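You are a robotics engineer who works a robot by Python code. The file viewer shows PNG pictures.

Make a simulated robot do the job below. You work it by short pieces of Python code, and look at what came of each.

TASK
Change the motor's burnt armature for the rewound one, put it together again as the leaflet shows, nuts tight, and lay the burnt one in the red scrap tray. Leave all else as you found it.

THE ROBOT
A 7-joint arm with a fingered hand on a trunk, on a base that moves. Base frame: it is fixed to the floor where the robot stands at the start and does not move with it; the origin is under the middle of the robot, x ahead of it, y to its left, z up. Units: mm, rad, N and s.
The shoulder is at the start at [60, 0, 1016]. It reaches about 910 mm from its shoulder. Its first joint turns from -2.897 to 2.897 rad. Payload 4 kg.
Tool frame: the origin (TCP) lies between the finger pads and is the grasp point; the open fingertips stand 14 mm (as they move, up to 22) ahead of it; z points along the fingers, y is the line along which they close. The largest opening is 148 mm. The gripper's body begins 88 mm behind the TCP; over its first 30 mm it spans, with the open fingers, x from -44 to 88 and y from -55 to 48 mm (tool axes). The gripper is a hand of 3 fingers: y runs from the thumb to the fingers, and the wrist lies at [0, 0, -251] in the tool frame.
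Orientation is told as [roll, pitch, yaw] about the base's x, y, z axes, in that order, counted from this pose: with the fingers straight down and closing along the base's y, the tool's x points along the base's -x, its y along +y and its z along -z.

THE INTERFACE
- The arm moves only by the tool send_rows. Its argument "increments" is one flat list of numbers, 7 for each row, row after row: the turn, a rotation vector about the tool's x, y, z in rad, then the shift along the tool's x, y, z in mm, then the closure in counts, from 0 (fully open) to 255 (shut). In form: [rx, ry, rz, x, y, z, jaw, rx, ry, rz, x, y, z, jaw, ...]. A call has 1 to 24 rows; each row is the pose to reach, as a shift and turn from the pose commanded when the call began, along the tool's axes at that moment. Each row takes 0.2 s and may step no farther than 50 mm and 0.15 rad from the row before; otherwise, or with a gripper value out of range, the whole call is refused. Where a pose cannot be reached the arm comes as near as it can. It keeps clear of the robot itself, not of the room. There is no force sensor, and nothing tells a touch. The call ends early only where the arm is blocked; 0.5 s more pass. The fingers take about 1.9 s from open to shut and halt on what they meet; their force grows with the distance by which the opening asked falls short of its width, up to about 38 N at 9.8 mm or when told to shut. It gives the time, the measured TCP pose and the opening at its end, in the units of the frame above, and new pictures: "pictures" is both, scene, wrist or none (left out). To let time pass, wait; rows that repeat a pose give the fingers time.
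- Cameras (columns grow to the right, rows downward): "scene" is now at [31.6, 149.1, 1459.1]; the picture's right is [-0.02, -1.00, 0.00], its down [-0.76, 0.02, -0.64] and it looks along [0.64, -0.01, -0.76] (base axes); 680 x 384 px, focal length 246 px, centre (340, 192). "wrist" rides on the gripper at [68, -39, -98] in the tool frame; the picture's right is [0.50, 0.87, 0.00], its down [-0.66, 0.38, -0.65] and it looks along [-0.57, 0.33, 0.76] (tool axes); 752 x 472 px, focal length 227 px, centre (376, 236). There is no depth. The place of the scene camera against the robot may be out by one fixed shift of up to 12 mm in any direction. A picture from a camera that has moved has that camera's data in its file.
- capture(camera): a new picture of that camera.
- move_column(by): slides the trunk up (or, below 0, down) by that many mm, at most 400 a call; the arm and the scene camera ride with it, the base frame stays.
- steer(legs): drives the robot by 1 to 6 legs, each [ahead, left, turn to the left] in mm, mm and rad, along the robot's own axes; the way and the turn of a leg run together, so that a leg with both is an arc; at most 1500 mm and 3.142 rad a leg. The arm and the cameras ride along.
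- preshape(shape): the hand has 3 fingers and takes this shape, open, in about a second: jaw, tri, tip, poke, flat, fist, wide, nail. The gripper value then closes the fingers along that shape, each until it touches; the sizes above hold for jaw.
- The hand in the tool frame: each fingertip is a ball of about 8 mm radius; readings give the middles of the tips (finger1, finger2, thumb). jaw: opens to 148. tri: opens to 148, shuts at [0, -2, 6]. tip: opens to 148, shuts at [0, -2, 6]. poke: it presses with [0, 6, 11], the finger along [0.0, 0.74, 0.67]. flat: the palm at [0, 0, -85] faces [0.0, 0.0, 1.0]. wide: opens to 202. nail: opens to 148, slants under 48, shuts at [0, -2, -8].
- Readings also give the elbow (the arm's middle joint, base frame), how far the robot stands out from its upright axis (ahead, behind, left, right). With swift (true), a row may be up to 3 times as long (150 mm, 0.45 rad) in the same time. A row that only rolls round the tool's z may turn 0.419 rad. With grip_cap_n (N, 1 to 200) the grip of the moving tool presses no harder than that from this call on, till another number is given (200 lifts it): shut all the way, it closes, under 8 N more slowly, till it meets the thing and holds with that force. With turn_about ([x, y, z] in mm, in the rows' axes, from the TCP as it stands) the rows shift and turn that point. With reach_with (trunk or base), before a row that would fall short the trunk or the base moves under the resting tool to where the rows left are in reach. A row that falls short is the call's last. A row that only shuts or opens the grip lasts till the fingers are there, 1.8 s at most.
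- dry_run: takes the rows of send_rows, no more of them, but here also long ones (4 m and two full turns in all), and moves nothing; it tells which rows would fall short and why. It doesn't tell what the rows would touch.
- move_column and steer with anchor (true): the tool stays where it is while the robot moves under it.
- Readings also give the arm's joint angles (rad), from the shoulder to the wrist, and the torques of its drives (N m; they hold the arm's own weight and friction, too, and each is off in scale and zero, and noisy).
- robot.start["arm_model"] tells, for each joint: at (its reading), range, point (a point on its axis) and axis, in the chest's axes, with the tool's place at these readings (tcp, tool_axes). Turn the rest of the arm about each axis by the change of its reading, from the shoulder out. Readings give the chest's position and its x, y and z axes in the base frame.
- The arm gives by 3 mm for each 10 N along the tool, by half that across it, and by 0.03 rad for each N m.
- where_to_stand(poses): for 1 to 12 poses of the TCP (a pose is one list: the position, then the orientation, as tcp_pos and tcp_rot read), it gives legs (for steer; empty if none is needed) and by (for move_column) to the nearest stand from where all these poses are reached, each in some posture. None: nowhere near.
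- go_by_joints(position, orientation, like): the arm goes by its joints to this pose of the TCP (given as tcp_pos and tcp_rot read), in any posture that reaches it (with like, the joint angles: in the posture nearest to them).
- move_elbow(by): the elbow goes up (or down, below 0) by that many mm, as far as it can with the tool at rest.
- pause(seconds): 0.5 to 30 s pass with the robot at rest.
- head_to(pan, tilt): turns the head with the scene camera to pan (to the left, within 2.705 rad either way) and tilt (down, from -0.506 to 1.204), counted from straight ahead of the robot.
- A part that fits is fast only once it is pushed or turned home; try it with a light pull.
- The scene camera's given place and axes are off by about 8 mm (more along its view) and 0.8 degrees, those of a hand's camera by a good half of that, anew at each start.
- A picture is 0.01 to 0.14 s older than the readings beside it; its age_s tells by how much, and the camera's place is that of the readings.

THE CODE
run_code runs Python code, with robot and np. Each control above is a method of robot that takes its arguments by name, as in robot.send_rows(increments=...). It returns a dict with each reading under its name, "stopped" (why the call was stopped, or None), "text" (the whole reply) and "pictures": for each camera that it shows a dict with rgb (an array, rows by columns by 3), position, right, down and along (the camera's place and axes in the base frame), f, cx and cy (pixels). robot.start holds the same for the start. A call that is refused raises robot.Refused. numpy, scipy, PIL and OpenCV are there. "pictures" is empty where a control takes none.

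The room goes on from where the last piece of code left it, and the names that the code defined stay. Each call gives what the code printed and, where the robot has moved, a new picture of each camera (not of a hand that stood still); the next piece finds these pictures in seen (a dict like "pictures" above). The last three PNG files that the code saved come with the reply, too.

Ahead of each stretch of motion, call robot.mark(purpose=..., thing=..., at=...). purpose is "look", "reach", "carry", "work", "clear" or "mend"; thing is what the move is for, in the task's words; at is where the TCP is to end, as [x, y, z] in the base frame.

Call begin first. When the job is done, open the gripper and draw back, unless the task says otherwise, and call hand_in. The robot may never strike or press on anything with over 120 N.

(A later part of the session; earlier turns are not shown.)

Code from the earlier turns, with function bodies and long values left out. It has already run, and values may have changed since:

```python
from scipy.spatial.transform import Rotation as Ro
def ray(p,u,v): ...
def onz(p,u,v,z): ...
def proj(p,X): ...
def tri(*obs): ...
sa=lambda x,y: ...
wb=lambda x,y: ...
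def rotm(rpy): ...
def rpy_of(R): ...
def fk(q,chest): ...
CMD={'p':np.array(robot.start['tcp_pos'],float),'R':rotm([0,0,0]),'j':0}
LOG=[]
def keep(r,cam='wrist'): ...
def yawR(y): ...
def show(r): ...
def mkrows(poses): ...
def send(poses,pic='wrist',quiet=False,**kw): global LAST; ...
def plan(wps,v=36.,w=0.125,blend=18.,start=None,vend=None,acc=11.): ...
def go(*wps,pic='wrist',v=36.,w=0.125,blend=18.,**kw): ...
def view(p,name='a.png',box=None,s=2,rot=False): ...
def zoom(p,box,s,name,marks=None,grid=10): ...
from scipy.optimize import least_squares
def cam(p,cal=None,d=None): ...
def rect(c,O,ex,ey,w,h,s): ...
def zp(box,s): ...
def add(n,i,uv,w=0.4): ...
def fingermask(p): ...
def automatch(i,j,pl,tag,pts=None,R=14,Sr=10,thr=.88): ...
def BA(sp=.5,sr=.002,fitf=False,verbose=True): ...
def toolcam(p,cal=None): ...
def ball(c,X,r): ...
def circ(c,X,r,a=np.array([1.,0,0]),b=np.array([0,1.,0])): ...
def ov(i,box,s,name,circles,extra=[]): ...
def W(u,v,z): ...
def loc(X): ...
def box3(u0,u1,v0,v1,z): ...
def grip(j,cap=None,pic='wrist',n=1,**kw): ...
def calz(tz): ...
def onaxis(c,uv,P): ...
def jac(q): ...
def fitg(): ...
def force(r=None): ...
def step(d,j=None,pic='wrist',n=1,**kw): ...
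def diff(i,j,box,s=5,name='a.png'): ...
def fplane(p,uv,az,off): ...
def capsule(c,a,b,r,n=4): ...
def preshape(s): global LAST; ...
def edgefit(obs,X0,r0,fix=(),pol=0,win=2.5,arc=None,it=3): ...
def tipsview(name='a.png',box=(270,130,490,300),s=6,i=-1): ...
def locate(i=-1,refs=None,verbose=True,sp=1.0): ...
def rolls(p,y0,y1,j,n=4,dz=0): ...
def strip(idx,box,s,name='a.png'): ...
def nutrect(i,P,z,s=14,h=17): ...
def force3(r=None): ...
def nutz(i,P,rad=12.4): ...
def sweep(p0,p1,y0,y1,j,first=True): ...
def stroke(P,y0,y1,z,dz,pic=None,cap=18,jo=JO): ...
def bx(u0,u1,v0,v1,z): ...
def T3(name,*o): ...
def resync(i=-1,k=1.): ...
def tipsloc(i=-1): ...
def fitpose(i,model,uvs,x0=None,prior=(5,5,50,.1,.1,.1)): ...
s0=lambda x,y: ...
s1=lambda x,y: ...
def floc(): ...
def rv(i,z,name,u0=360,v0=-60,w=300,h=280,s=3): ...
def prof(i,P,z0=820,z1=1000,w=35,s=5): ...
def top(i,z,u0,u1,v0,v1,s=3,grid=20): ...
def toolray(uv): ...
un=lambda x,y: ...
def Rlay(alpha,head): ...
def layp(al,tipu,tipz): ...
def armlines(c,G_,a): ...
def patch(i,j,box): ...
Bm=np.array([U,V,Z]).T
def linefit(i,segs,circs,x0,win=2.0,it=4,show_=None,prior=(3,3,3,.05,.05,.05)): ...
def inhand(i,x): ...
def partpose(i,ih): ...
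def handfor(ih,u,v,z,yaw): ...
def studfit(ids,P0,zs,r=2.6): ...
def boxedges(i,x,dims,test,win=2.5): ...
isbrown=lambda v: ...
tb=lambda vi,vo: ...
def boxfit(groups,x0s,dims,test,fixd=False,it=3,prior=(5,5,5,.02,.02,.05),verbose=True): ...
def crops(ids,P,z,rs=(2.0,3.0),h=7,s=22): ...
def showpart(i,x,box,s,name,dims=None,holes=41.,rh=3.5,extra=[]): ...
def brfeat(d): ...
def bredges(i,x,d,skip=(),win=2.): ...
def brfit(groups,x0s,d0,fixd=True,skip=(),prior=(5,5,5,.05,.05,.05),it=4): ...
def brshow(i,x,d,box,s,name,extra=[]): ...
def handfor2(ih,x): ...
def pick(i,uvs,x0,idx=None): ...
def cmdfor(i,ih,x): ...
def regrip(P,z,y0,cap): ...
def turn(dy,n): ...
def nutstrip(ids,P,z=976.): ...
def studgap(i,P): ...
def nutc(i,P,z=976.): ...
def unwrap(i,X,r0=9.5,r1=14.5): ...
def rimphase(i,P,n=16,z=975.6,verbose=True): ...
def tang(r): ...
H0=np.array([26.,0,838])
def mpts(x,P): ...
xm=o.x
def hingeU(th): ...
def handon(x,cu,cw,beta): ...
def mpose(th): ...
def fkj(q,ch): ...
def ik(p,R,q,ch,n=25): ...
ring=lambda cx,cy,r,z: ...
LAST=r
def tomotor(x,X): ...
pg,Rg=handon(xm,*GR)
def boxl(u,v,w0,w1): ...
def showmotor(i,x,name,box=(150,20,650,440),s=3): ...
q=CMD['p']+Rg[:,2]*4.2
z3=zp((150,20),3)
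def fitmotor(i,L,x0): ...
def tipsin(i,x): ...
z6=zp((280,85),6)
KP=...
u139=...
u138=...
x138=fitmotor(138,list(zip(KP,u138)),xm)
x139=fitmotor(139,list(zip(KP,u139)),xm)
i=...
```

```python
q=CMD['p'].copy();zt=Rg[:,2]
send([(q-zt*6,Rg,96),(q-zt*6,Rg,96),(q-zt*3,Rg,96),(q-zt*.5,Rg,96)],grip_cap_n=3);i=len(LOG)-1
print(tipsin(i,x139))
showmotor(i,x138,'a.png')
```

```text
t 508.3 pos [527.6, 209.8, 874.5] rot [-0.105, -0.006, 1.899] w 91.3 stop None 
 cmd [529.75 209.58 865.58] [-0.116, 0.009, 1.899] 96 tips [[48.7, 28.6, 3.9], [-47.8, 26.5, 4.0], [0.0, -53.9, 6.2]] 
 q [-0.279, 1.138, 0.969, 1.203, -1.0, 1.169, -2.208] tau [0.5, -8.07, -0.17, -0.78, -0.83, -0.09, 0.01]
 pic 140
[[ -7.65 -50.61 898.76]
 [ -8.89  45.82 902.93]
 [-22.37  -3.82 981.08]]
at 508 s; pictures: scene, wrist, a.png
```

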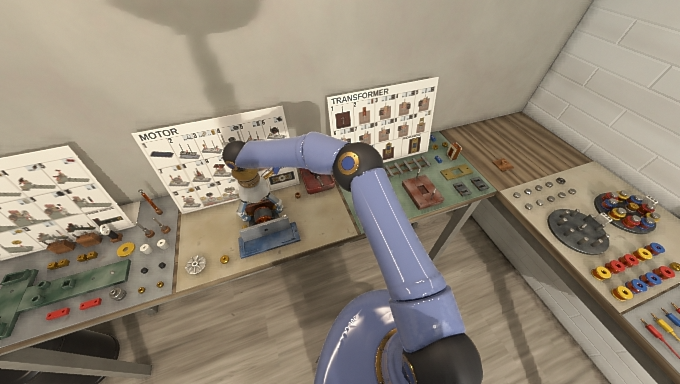

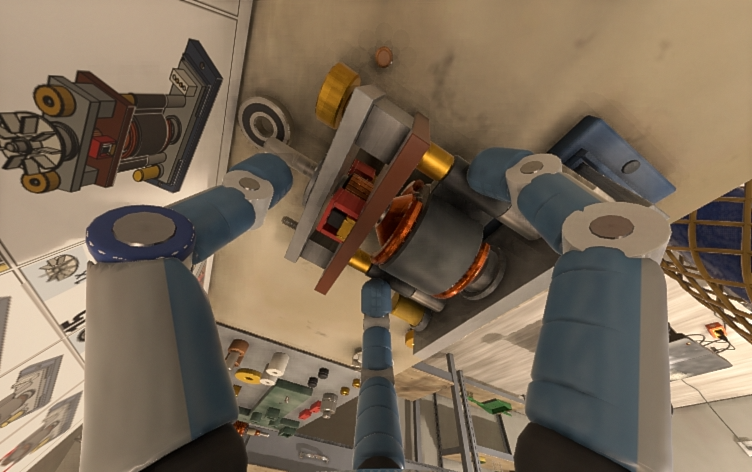

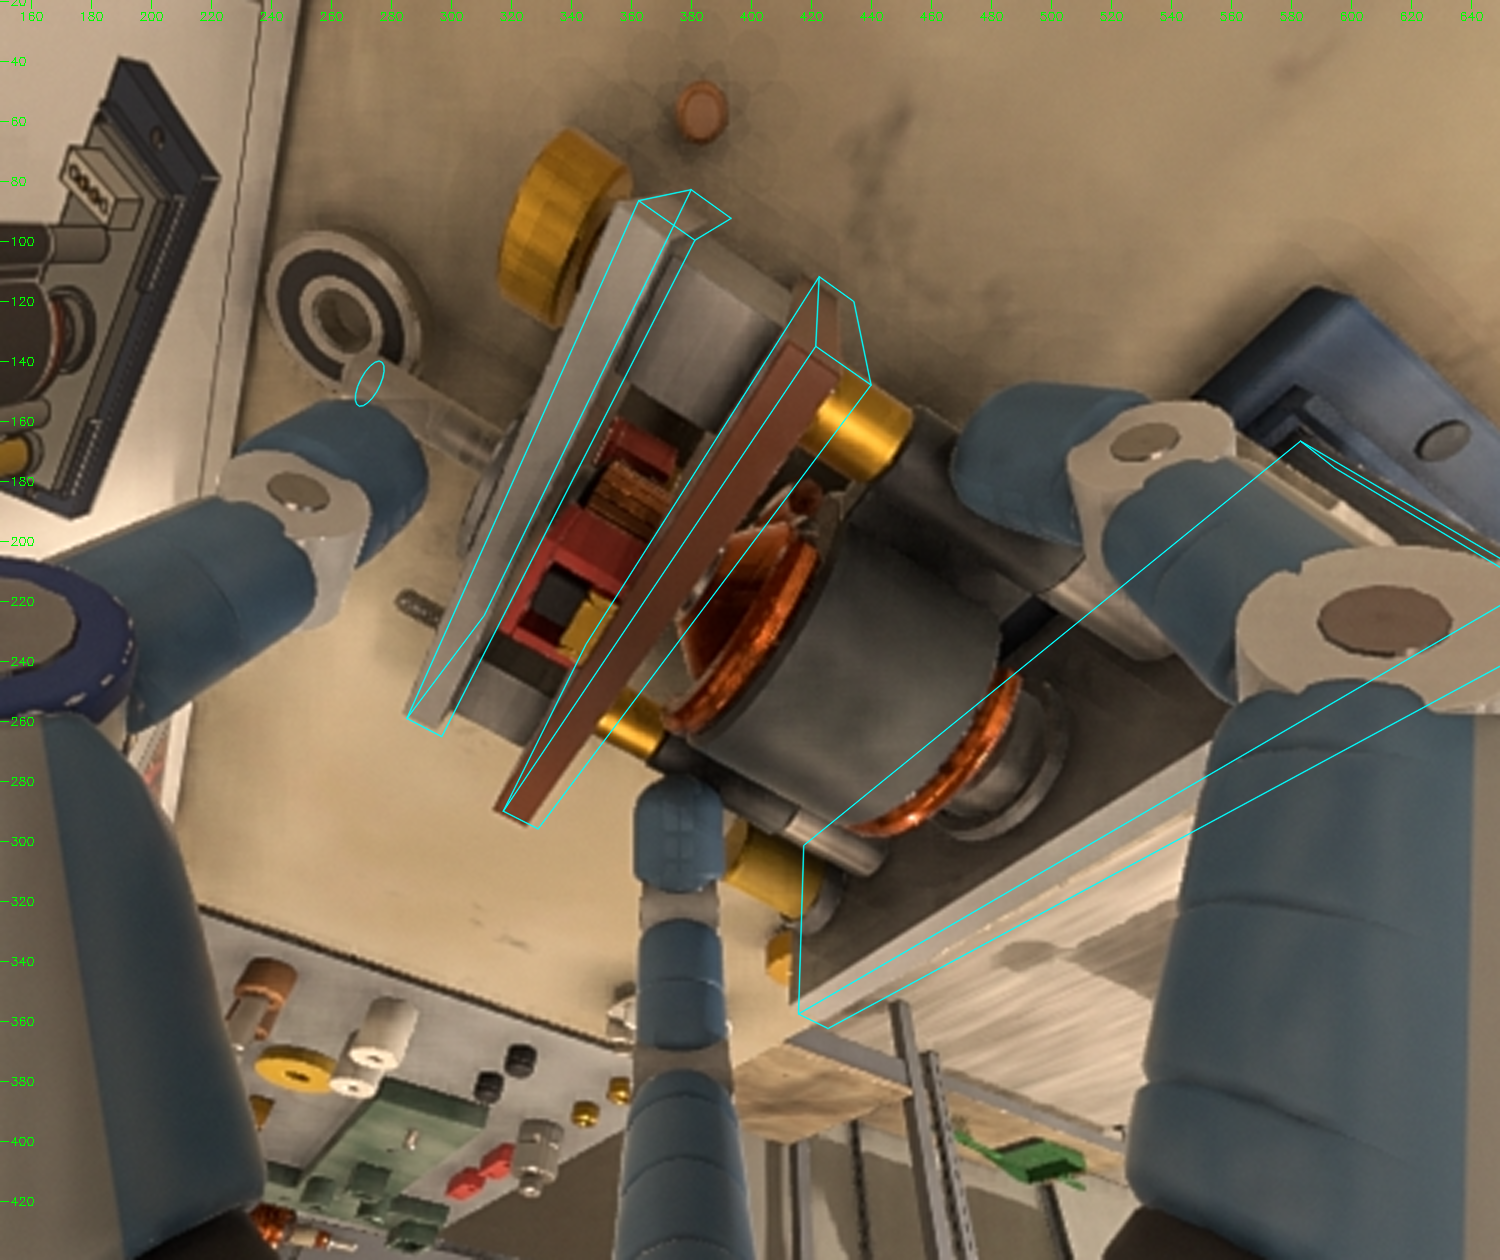

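```python
q=CMD['p'].copy()
send([(q-zt*7,Rg,22)],pic=None,quiet=True)
GE=(5.5,938.5,np.radians(2.5));xe=np.r_[12,.3,840.1,-.012,1.665,.003]
pe,Re=handon(xe,*GE)
go((pe-Re[:,2]*16,Re,22,8),(pe,Re,22,5),blend=3,w=.06);i=len(LOG)-1
print(tipsin(i,xe));showmotor(i,xe,'a.png');zoom(LOG[i],(230,50,490,330),5,'b.png')
```

```text
t 513.3 pos [537.7, 213.7, 857.2] rot [0.051, 0.005, 1.902] w 136.0 stop None 
 cmd [537.23 212.66 857.04] [0.051, 0.005, 1.899] 22.0 tips [[65.1, 37.8, 6.5], [-66.3, 38.2, 6.4], [0.3, -75.0, 6.0]] 
 q [-0.379, 1.281, 0.967, 0.871, -0.916, 1.377, -2.395] tau [0.4, -19.13, 4.47, -3.94, -0.03, 0.02, -0.01]
 pic 141
[[   7.4   -64.36  901.68]
 [   7.32   67.04  900.94]
 [   2.02    0.72 1014.19]]
at 513 s; pictures: scene, wrist, a.png, b.png
```

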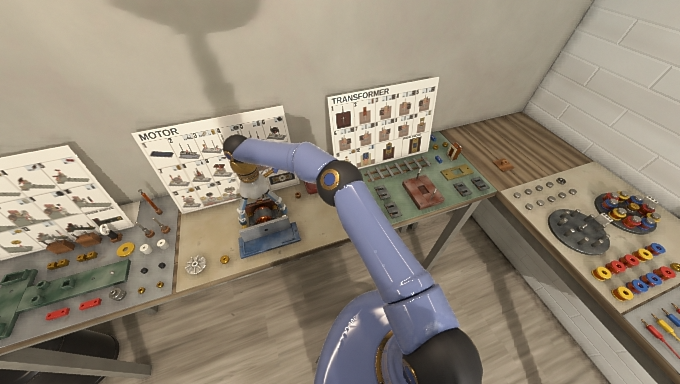

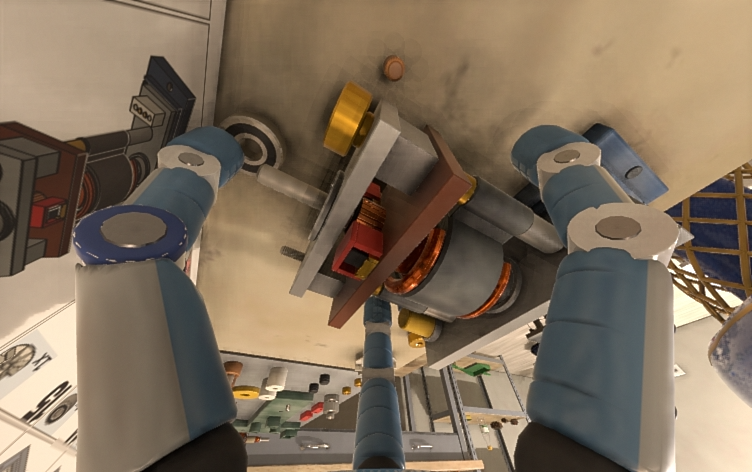

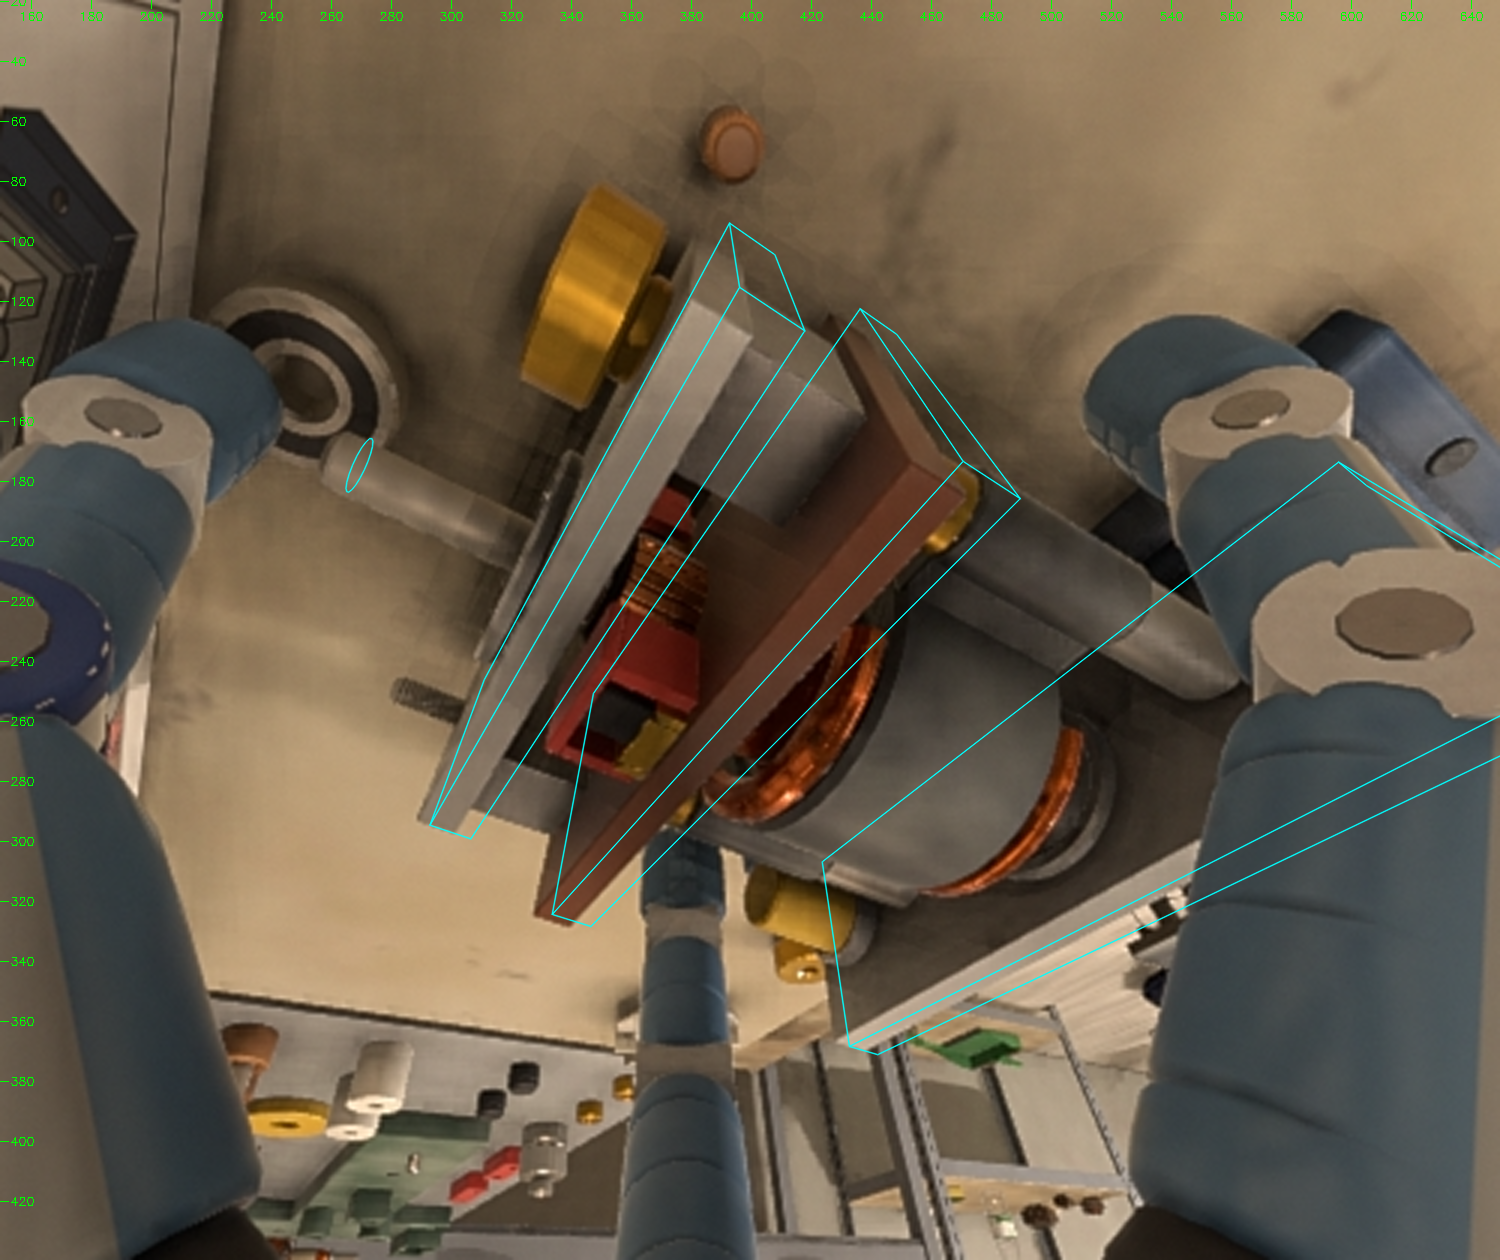

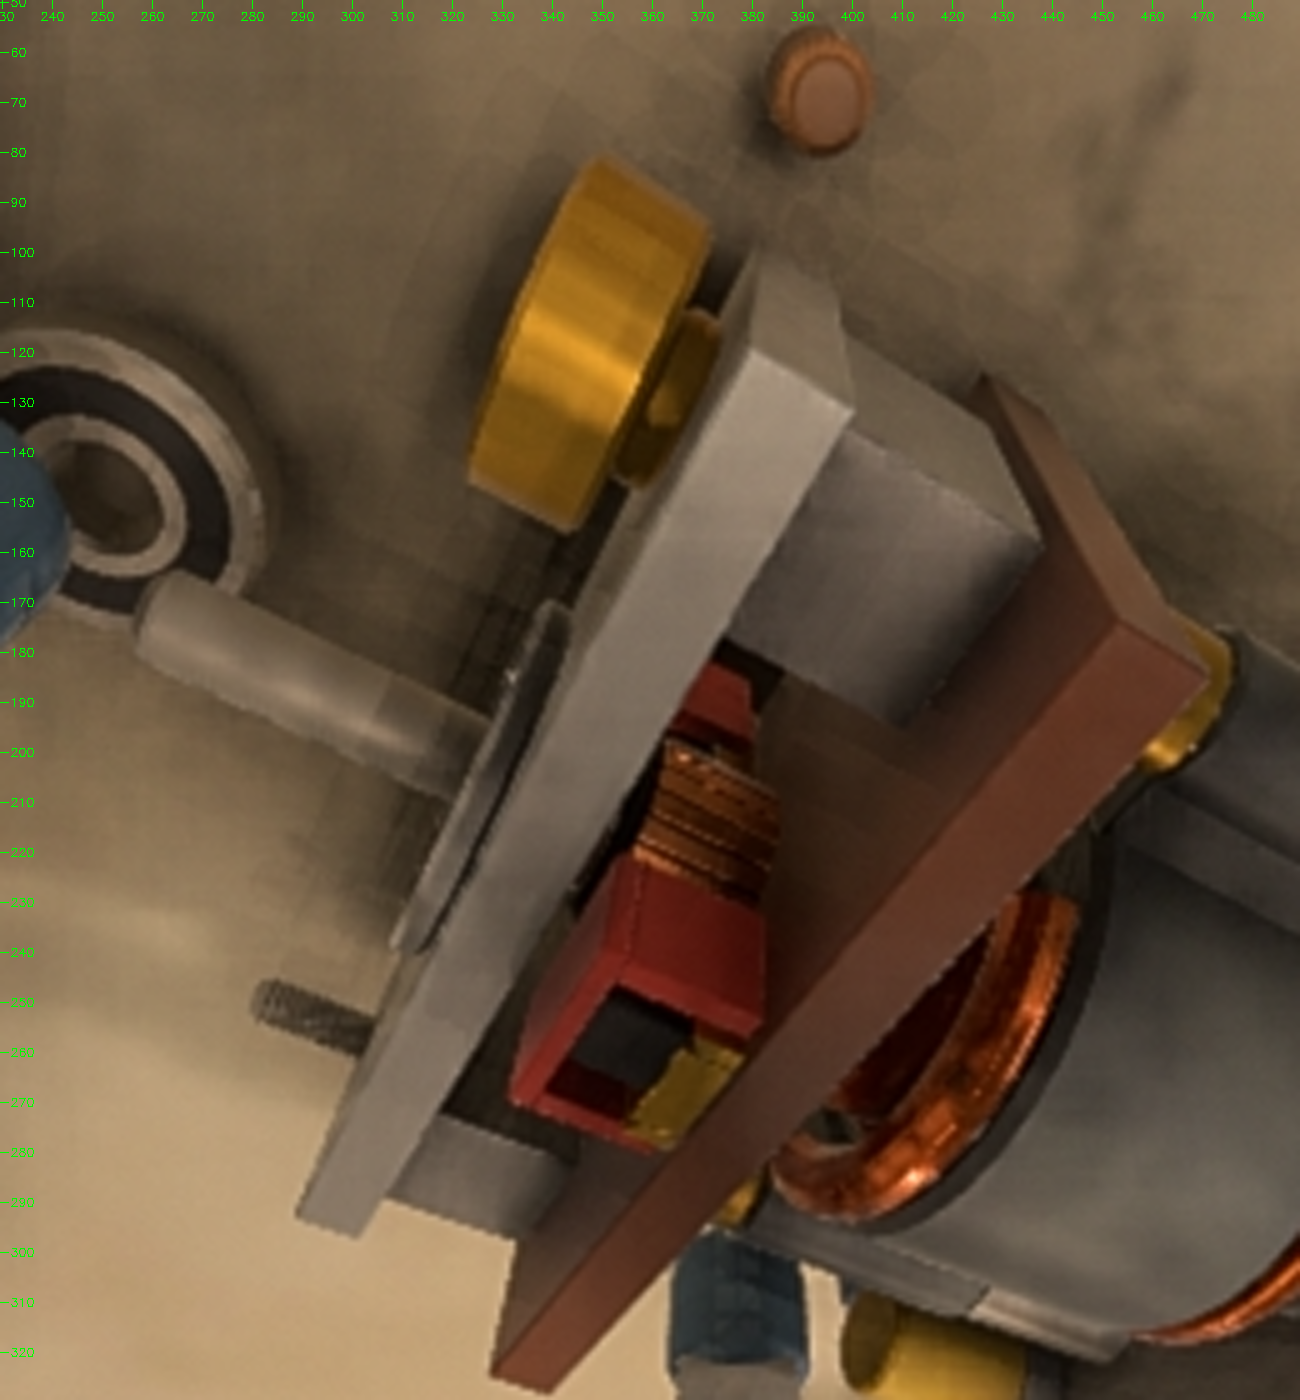

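```python
z5b=zp((230,50),5)
u141=[z5b(*q) for q in((750,348),(854,409),(293,1216),(357,1239),(1122,620),(1208,677),(488,1376),(550,1395),(985,370),(1038,412))]+[z3(838,1042)]
x141=fitmotor(141,list(zip(KP,u141)),xe);print(tipsin(141,x141))
c=cam(LOG[141])
for uu in(0,1,2):
    o_,d_=ray(c,*z5b(155,606));a=tomotor(x141,o_);b=tomotor(x141,o_+d_)-a;print('shaft end',a+b*(uu-a[0])/b[0])
showmotor(141,x141,'a.png')
```

```text
motor [ 14.78   2.42 838.79] [-0.0188, 1.6685, 0.015] err 1.51
[[   5.98  -67.12  897.9 ]
 [   6.26   64.27  898.74]
 [   0.39   -3.38 1011.16]]
shaft end [  0.    -2.66 996.72]
shaft end [  1.    -1.99 997.01]
shaft end [  2.    -1.32 997.29]
at 513 s; pictures: a.png
```

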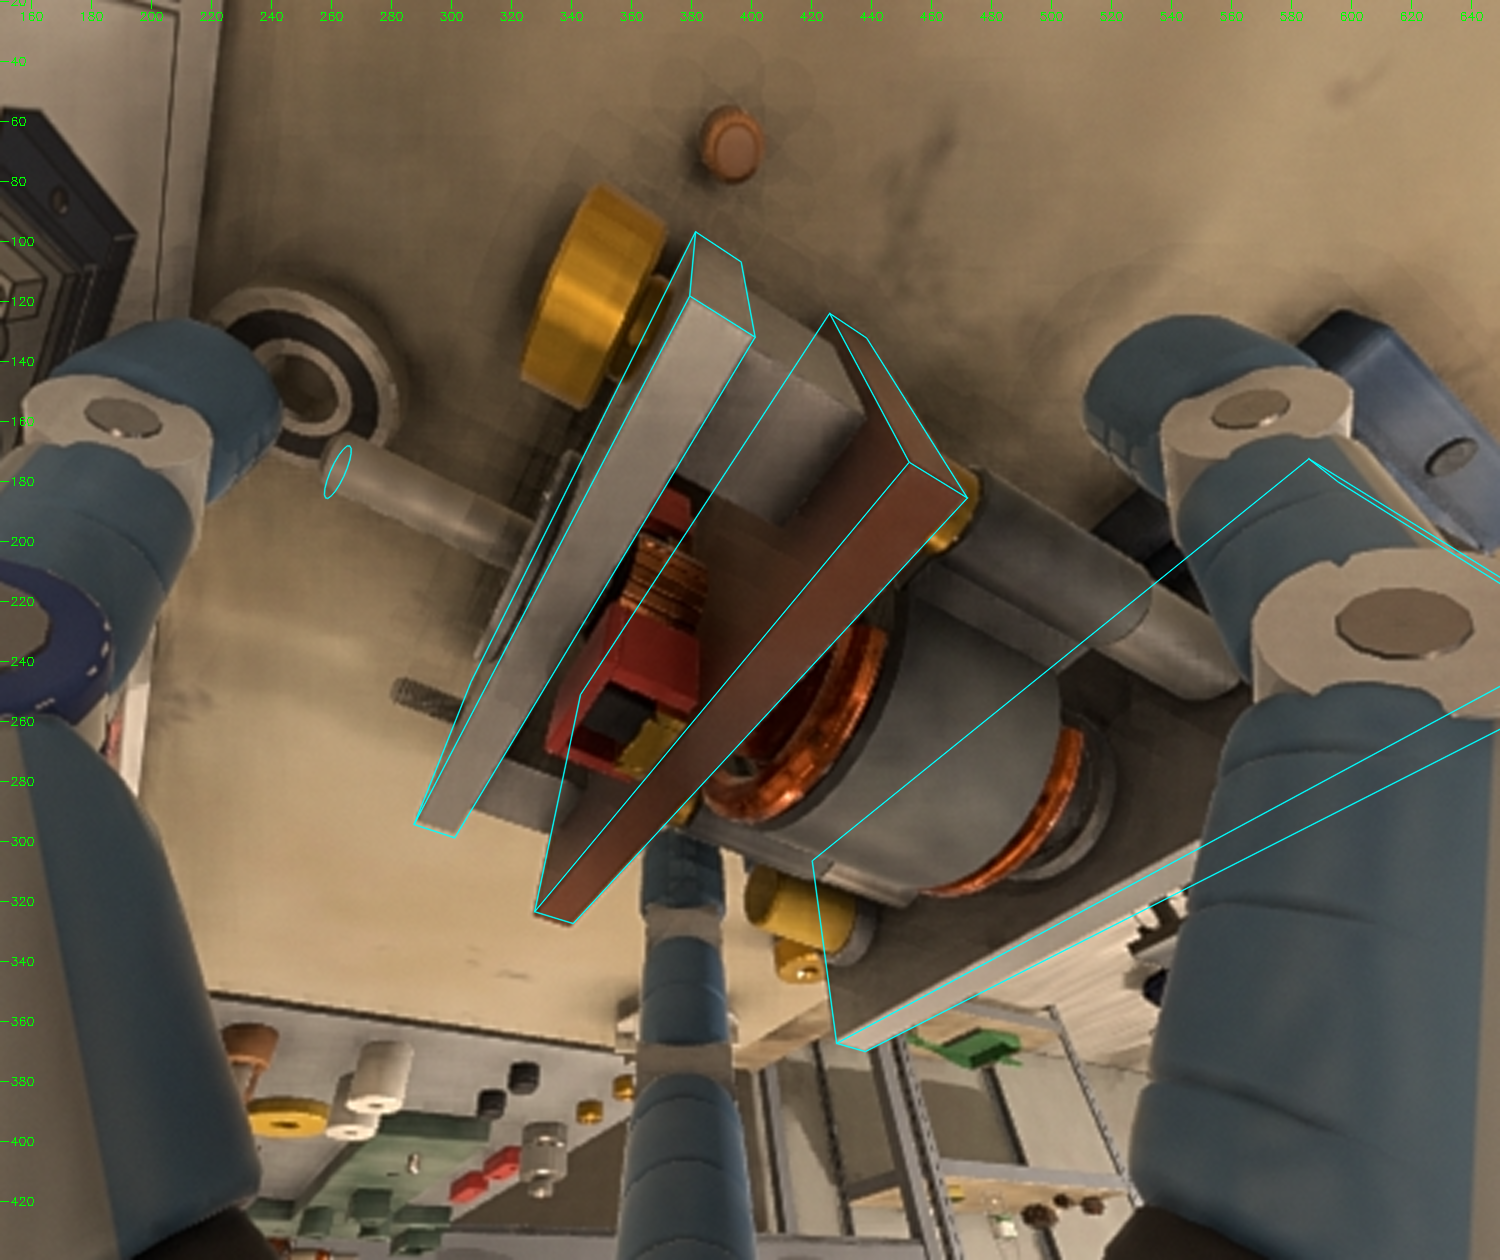

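```python
Rm=Bm@Ro.from_rotvec(x141[3:]).as_matrix()
q=CMD['p']+Rm@np.array([2.,1.6,2.]);Rq=CMD['R']
send([(q,Rq,26),(q,Rq,36),(q,Rq,46),(q,Rq,55),(q,Rq,63),(q,Rq,70)],grip_cap_n=15);i=len(LOG)-1
print(tipsin(i,x141));showmotor(i,x141,'a.png')
```

```text
t 515.9 pos [538.3, 215.0, 855.1] rot [0.05, 0.006, 1.904] w 108.0 stop None 
 cmd [538.39 214.76 854.86] [0.051, 0.005, 1.899] 70 tips [[54.0, 29.8, 5.9], [-53.8, 30.7, 6.3], [0.3, -60.3, 6.7]] 
 q [-0.387, 1.29, 0.965, 0.859, -0.916, 1.375, -2.398] tau [-0.52, -19.68, 4.64, -4.34, 0.09, 0.16, 0.04]
 pic 142
[[  6.99 -55.14 907.28]
 [  7.86  52.67 907.21]
 [  3.7   -2.1  997.72]]
at 516 s; pictures: scene, wrist, a.png
```

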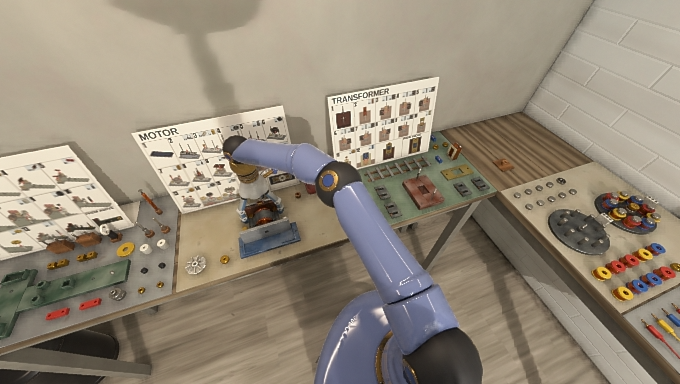

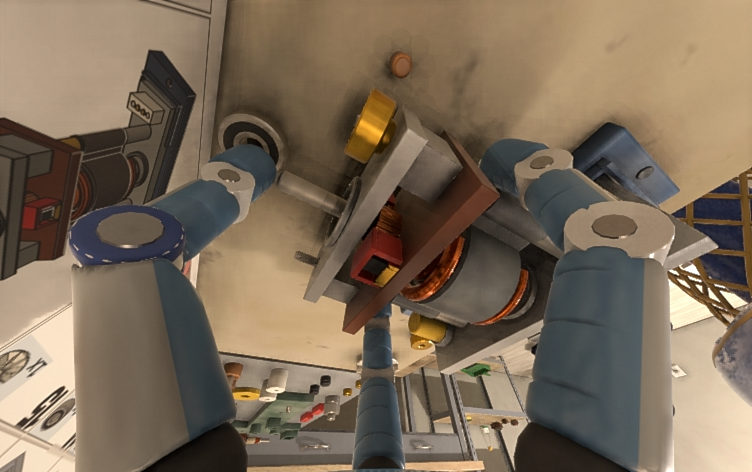

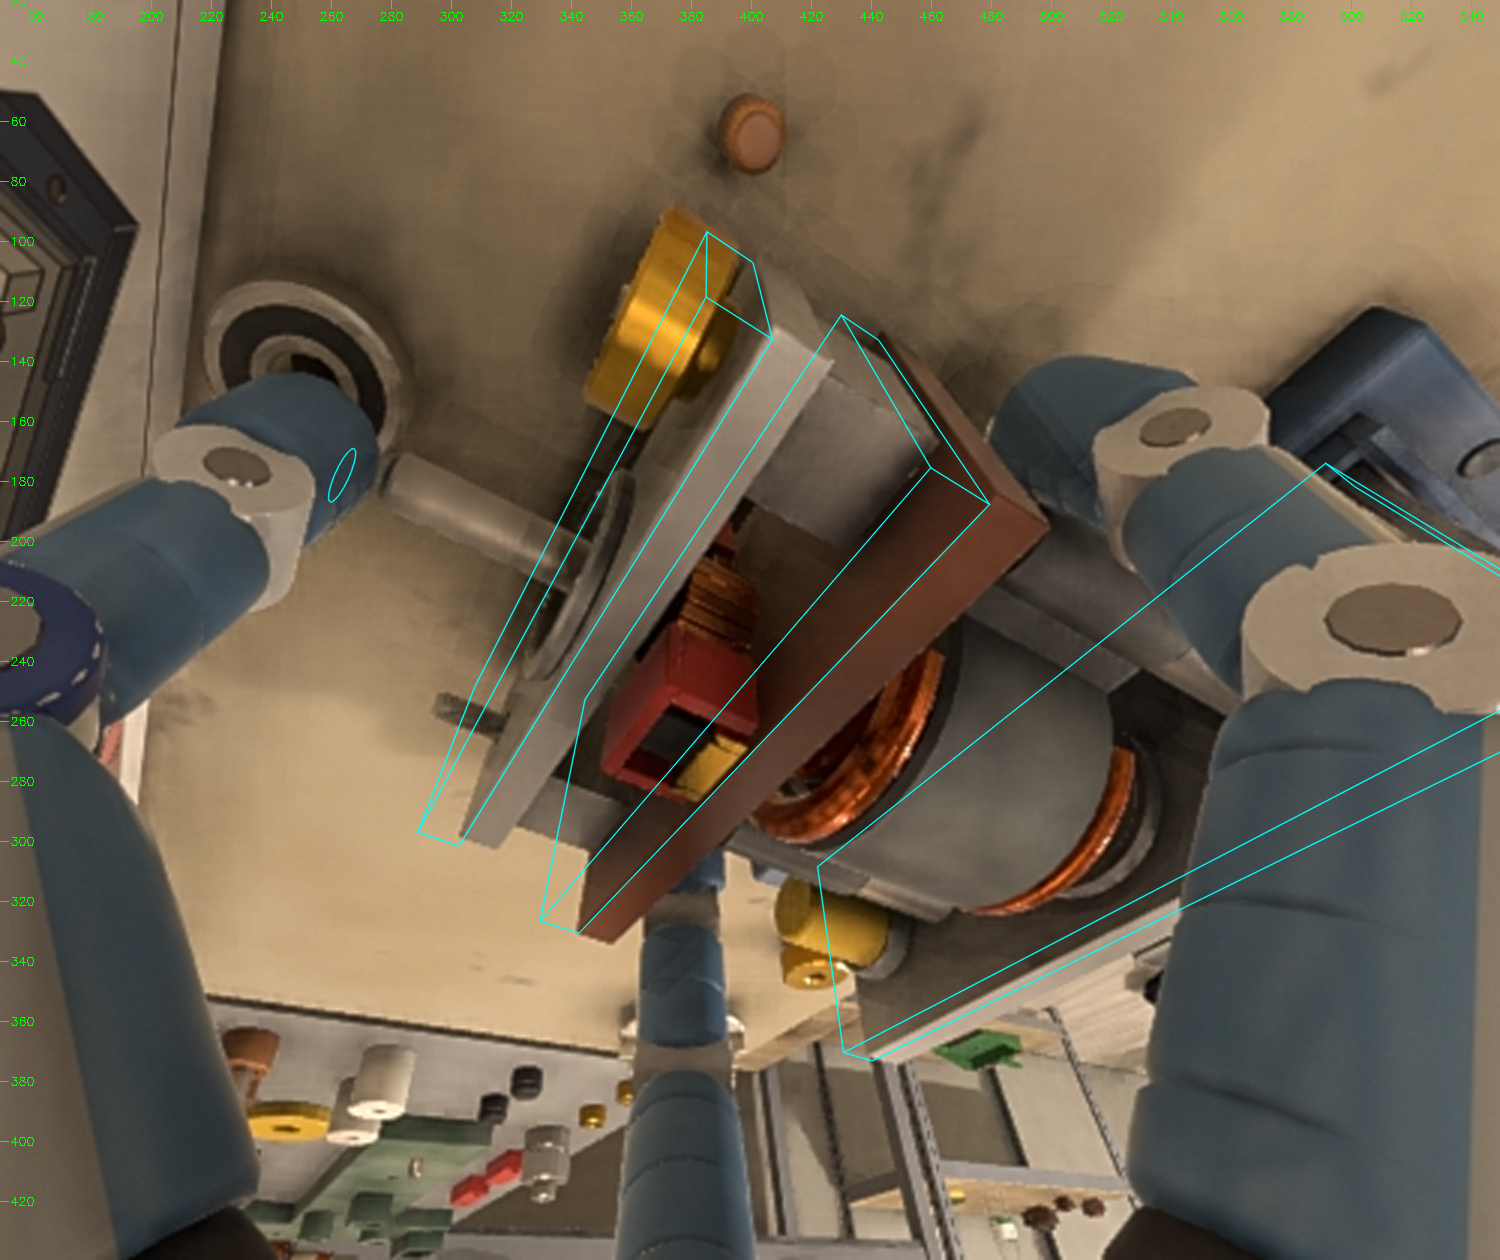

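```python
u142=[z3(*q) for q in((774,325),(834,363),(460,837),(497,848),(992,490),(1051,527),(578,936),(611,944),(878,335),(918,363),(865,1060))]
x142=fitmotor(142,list(zip(KP,u142)),x141+[-8,0,0,0,0,0]);print(tipsin(142,x142))
c=cam(LOG[142])
for uu in(0,1,2):
    o_,d_=ray(c,*z3(390,480));a=tomotor(x142,o_);b=tomotor(x142,o_+d_)-a;print('shaft end',a+b*(uu-a[0])/b[0])
showmotor(142,x142,'a.png',box=(230,70,540,370),s=4)
```

```text
motor [  7.14   1.97 840.32] [-0.0103, 1.679, 0.0156] err 2.34
[[   6.63  -54.37  915.11]
 [   8.15   53.42  914.54]
 [   2.72   -0.89 1005.25]]
shaft end [  0.    -1.12 996.61]
shaft end [  1.    -0.46 996.81]
shaft end [  2.     0.2  997.01]
at 516 s; pictures: a.png
```

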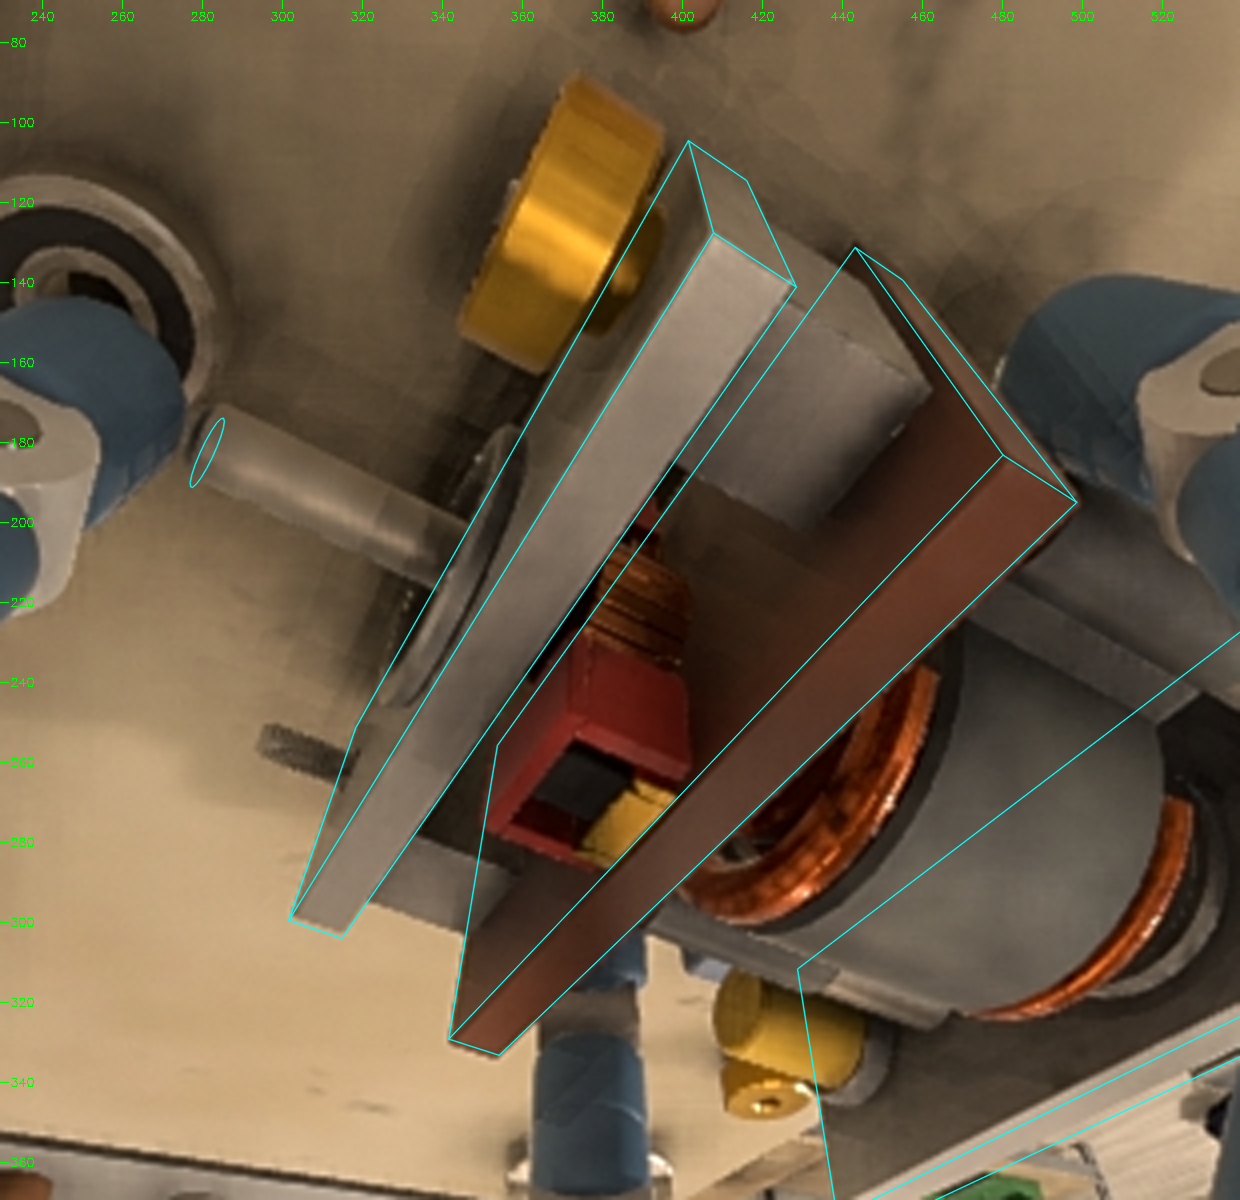

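```python
import inspect
print(LAST['text'])
print(H0, LOG[142].keys())
from PIL import Image
r=robot.capture(camera='scene');Image.fromarray(r['pictures']['scene']['rgb']).resize((1360,768),Image.BICUBIC).save('sc.png')
showmotor(142,x142,'m.png')
Image.fromarray(LOG[142]['rgb']).resize((1504,944),Image.BICUBIC).save('w.png')
```

```text
clock: 515.9
tcp_pos: [538.3, 215.0, 855.1]
tcp_rot: [0.05, 0.006, 1.904]
grip_width: 108.0
shape: tri
fingertips: [[54.0, 29.8, 5.9], [-53.8, 30.7, 6.3], [0.3, -60.3, 6.7]]
joint angles: [-0.387, 1.29, 0.965, 0.859, -0.916, 1.375, -2.398]
joint torques: [-0.52, -19.68, 4.64, -4.34, 0.09, 0.16, 0.04]
elbow: [372.5, -46.6, 1163.2]
joints allow a turn about the tool's z of: [5.76, -0.524]
trunk travel left (down, up): [-522.0, 68.0]
robot x, y, heading: [17.4, -200.0, 0.002]
stands out: [609.0, 305.0, 477.0, 308.0]
chest position: [19.3, -200.6, 1087.1]
chest axes: [[1.0, 0.0017, -0.0002], [-0.0017, 1.0, -0.0002], [0.0002, 0.0002, 1.0]]
head pan, tilt: [-0.021, 0.869]
[ 26.   0. 838.] dict_keys(['position', 'right', 'down', 'along', 'f', 'cx', 'cy', 'age_s', 'rgb', 'tp', 'tr', 'cp', 'cR', 'tips', 'cam'])
at 516 s; pictures: sc.png, m.png, w.png
```

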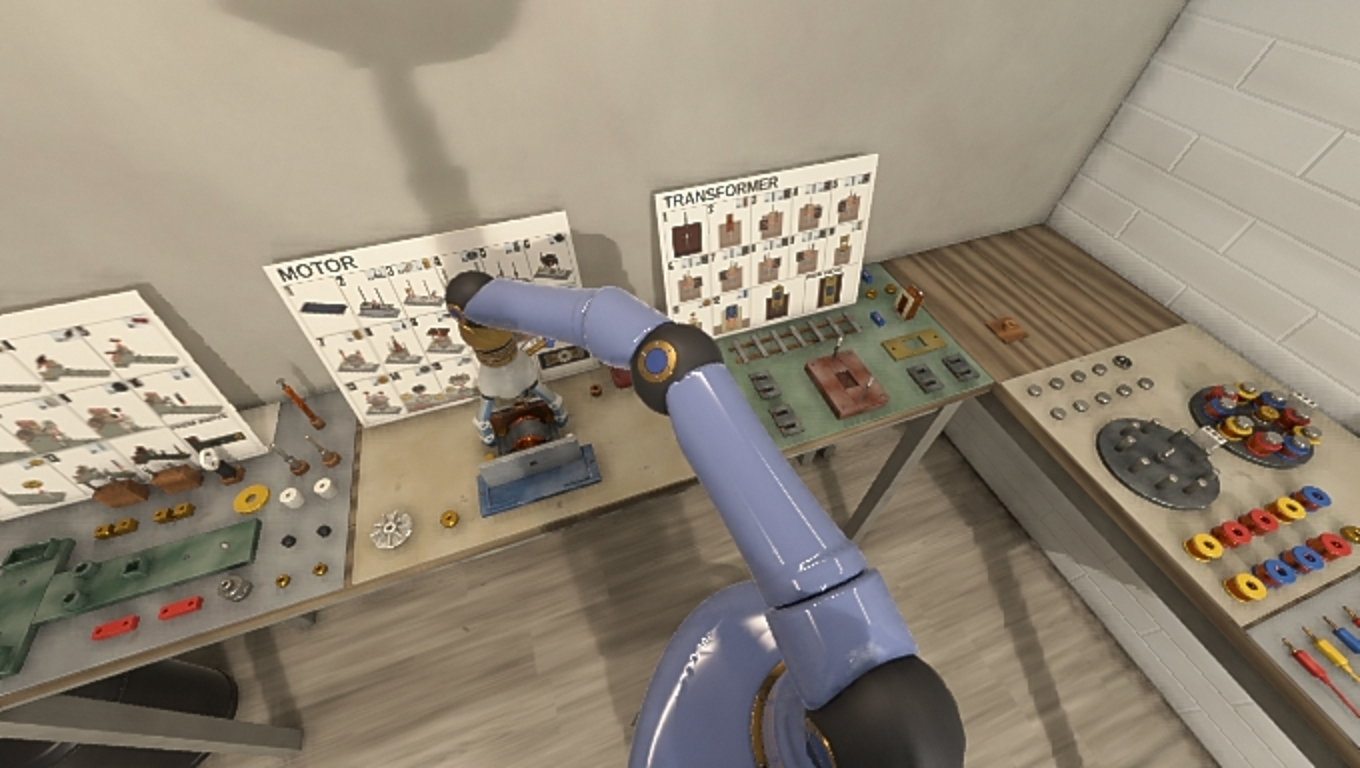

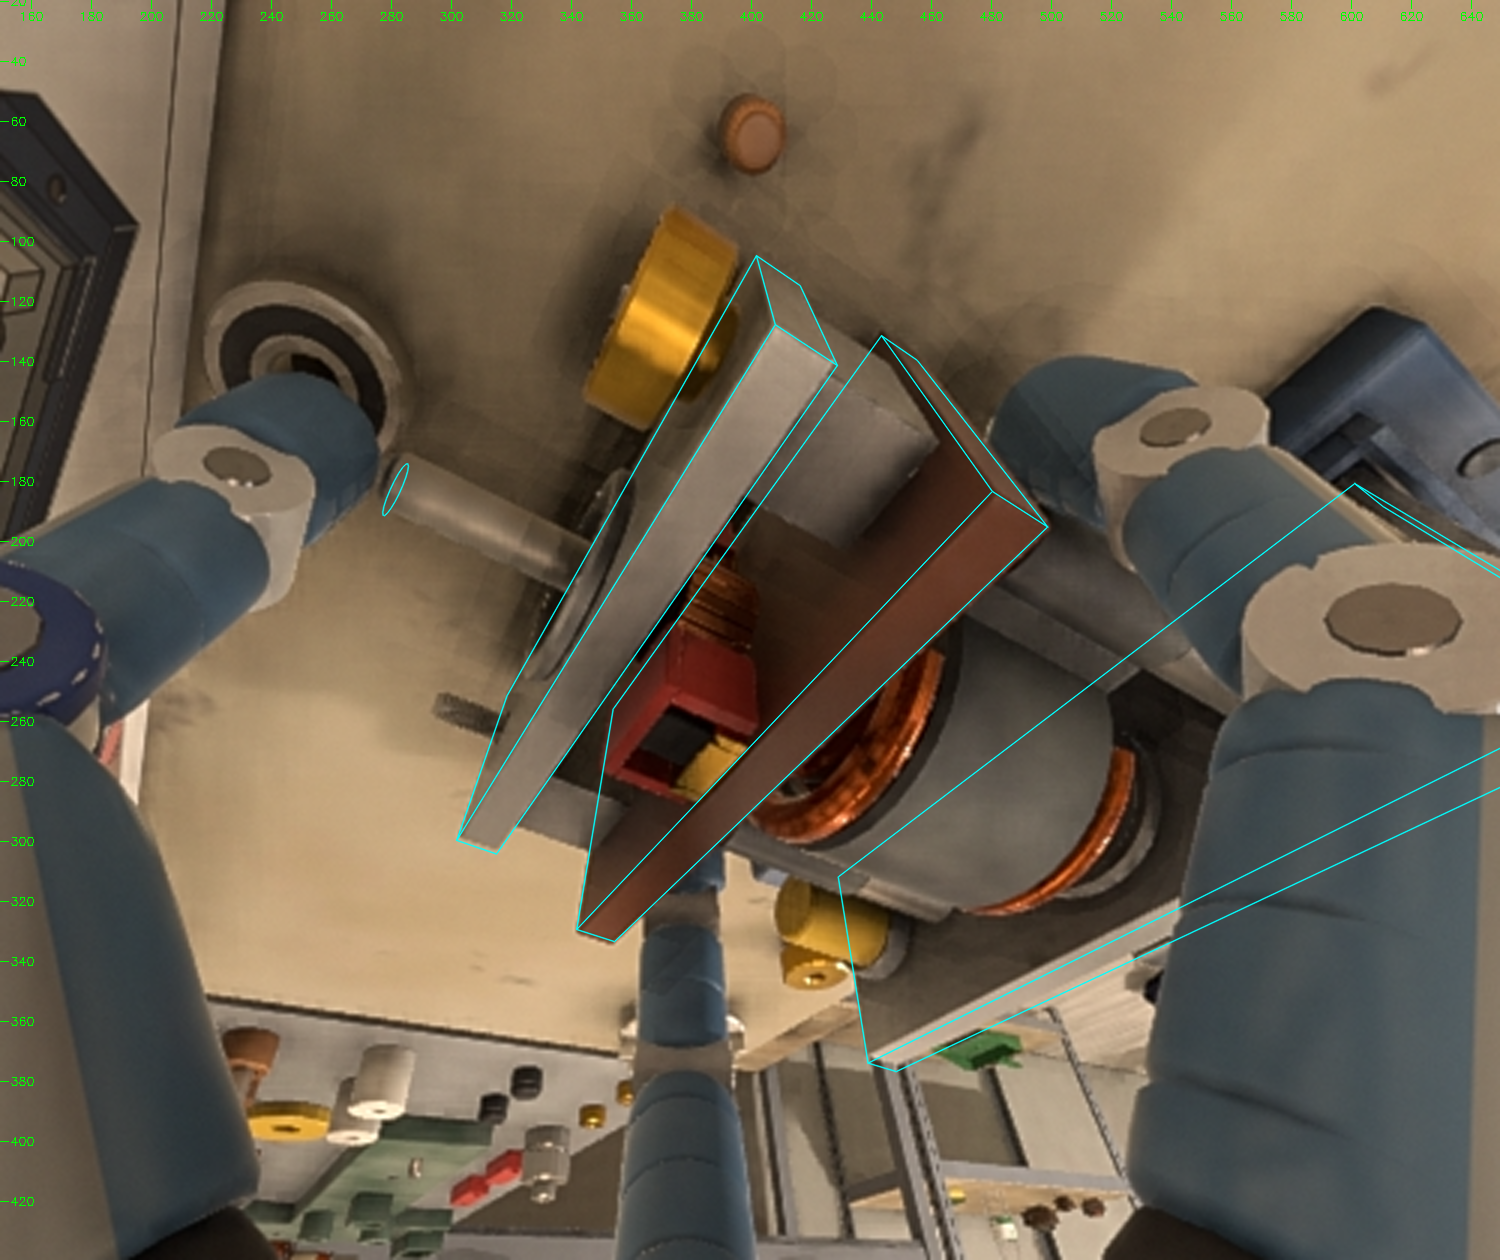

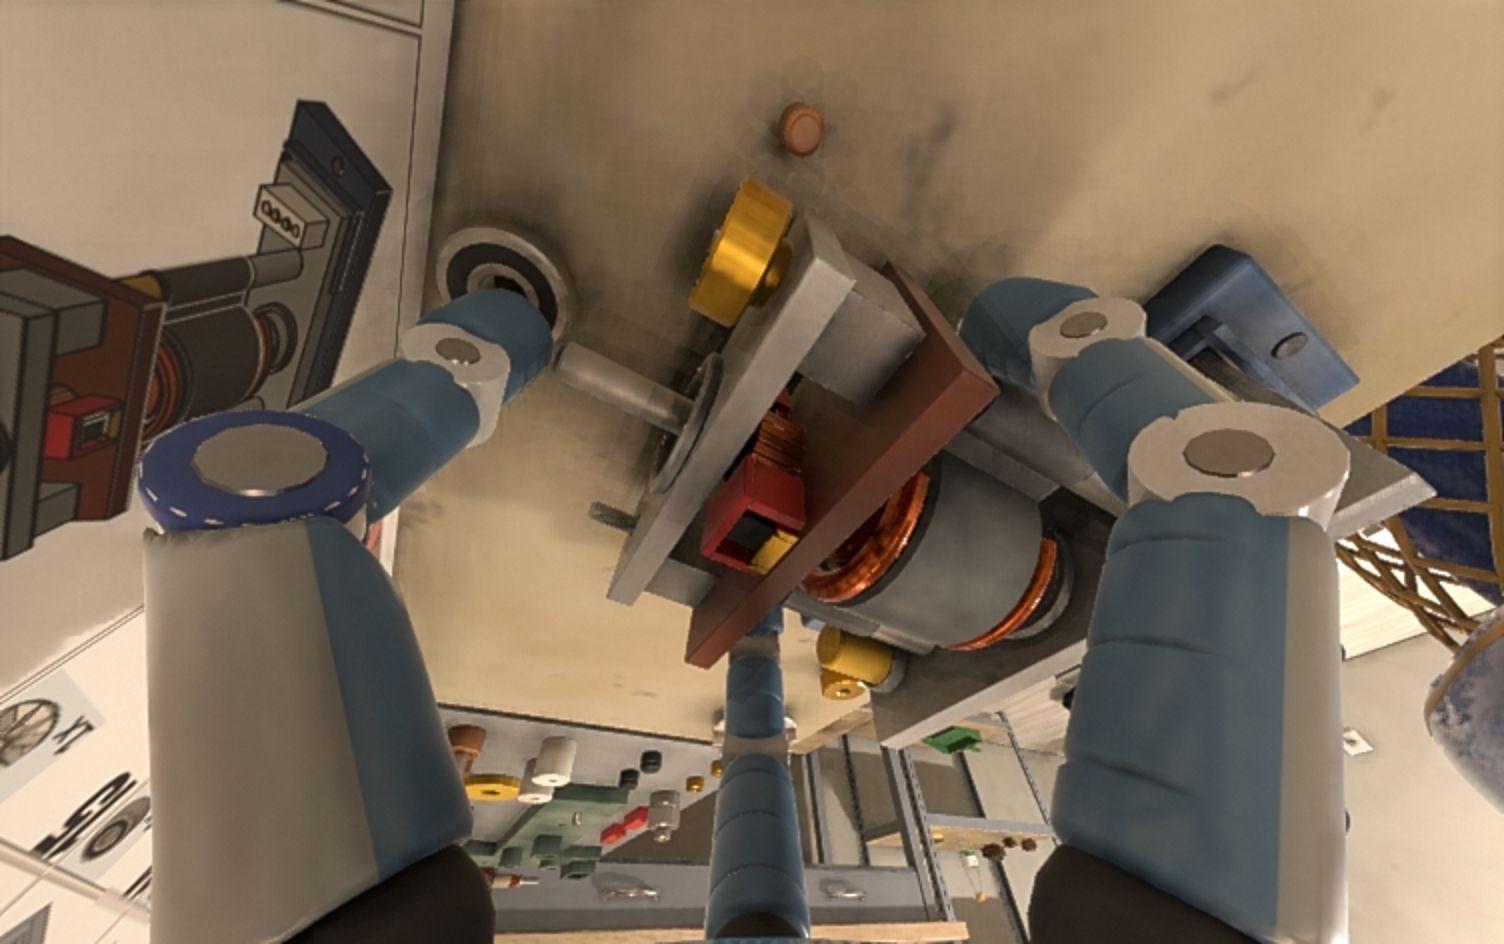

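```python
robot.mark(purpose='mend',thing='motor',at=[float(t) for t in CMD['p']])
t0=np.array(LAST['joint torques'])
r=grip(255,cap=15)
print(r['fingertips'],np.array(r['joint torques'])-t0)
i=len(LOG)-1;print(tipsin(i,x142));showmotor(i,x142,'m.png')
```

```text
t 521.1 pos [539.3, 214.7, 853.5] rot [0.046, 0.005, 1.906] w 99.1 stop None 
 cmd [538.39 214.76 854.86] [0.051, 0.005, 1.899] 255 tips [[53.1, 24.9, 6.5], [-50.7, 26.5, 5.8], [0.0, -56.2, 6.0]] 
 q [-0.384, 1.29, 0.963, 0.864, -0.92, 1.367, -2.398] tau [-1.18, -20.91, 5.75, -3.75, 0.92, 0.86, 0.1]
 pic 143
[[53.1, 24.9, 6.5], [-50.7, 26.5, 5.8], [0.0, -56.2, 6.0]] [-0.66 -1.23  1.11  0.59  0.83  0.7   0.06]
[[   8.59  -54.16  921.19]
 [   8.94   49.65  919.63]
 [   3.54   -1.07 1002.15]]
at 521 s; pictures: scene, wrist, m.png
```

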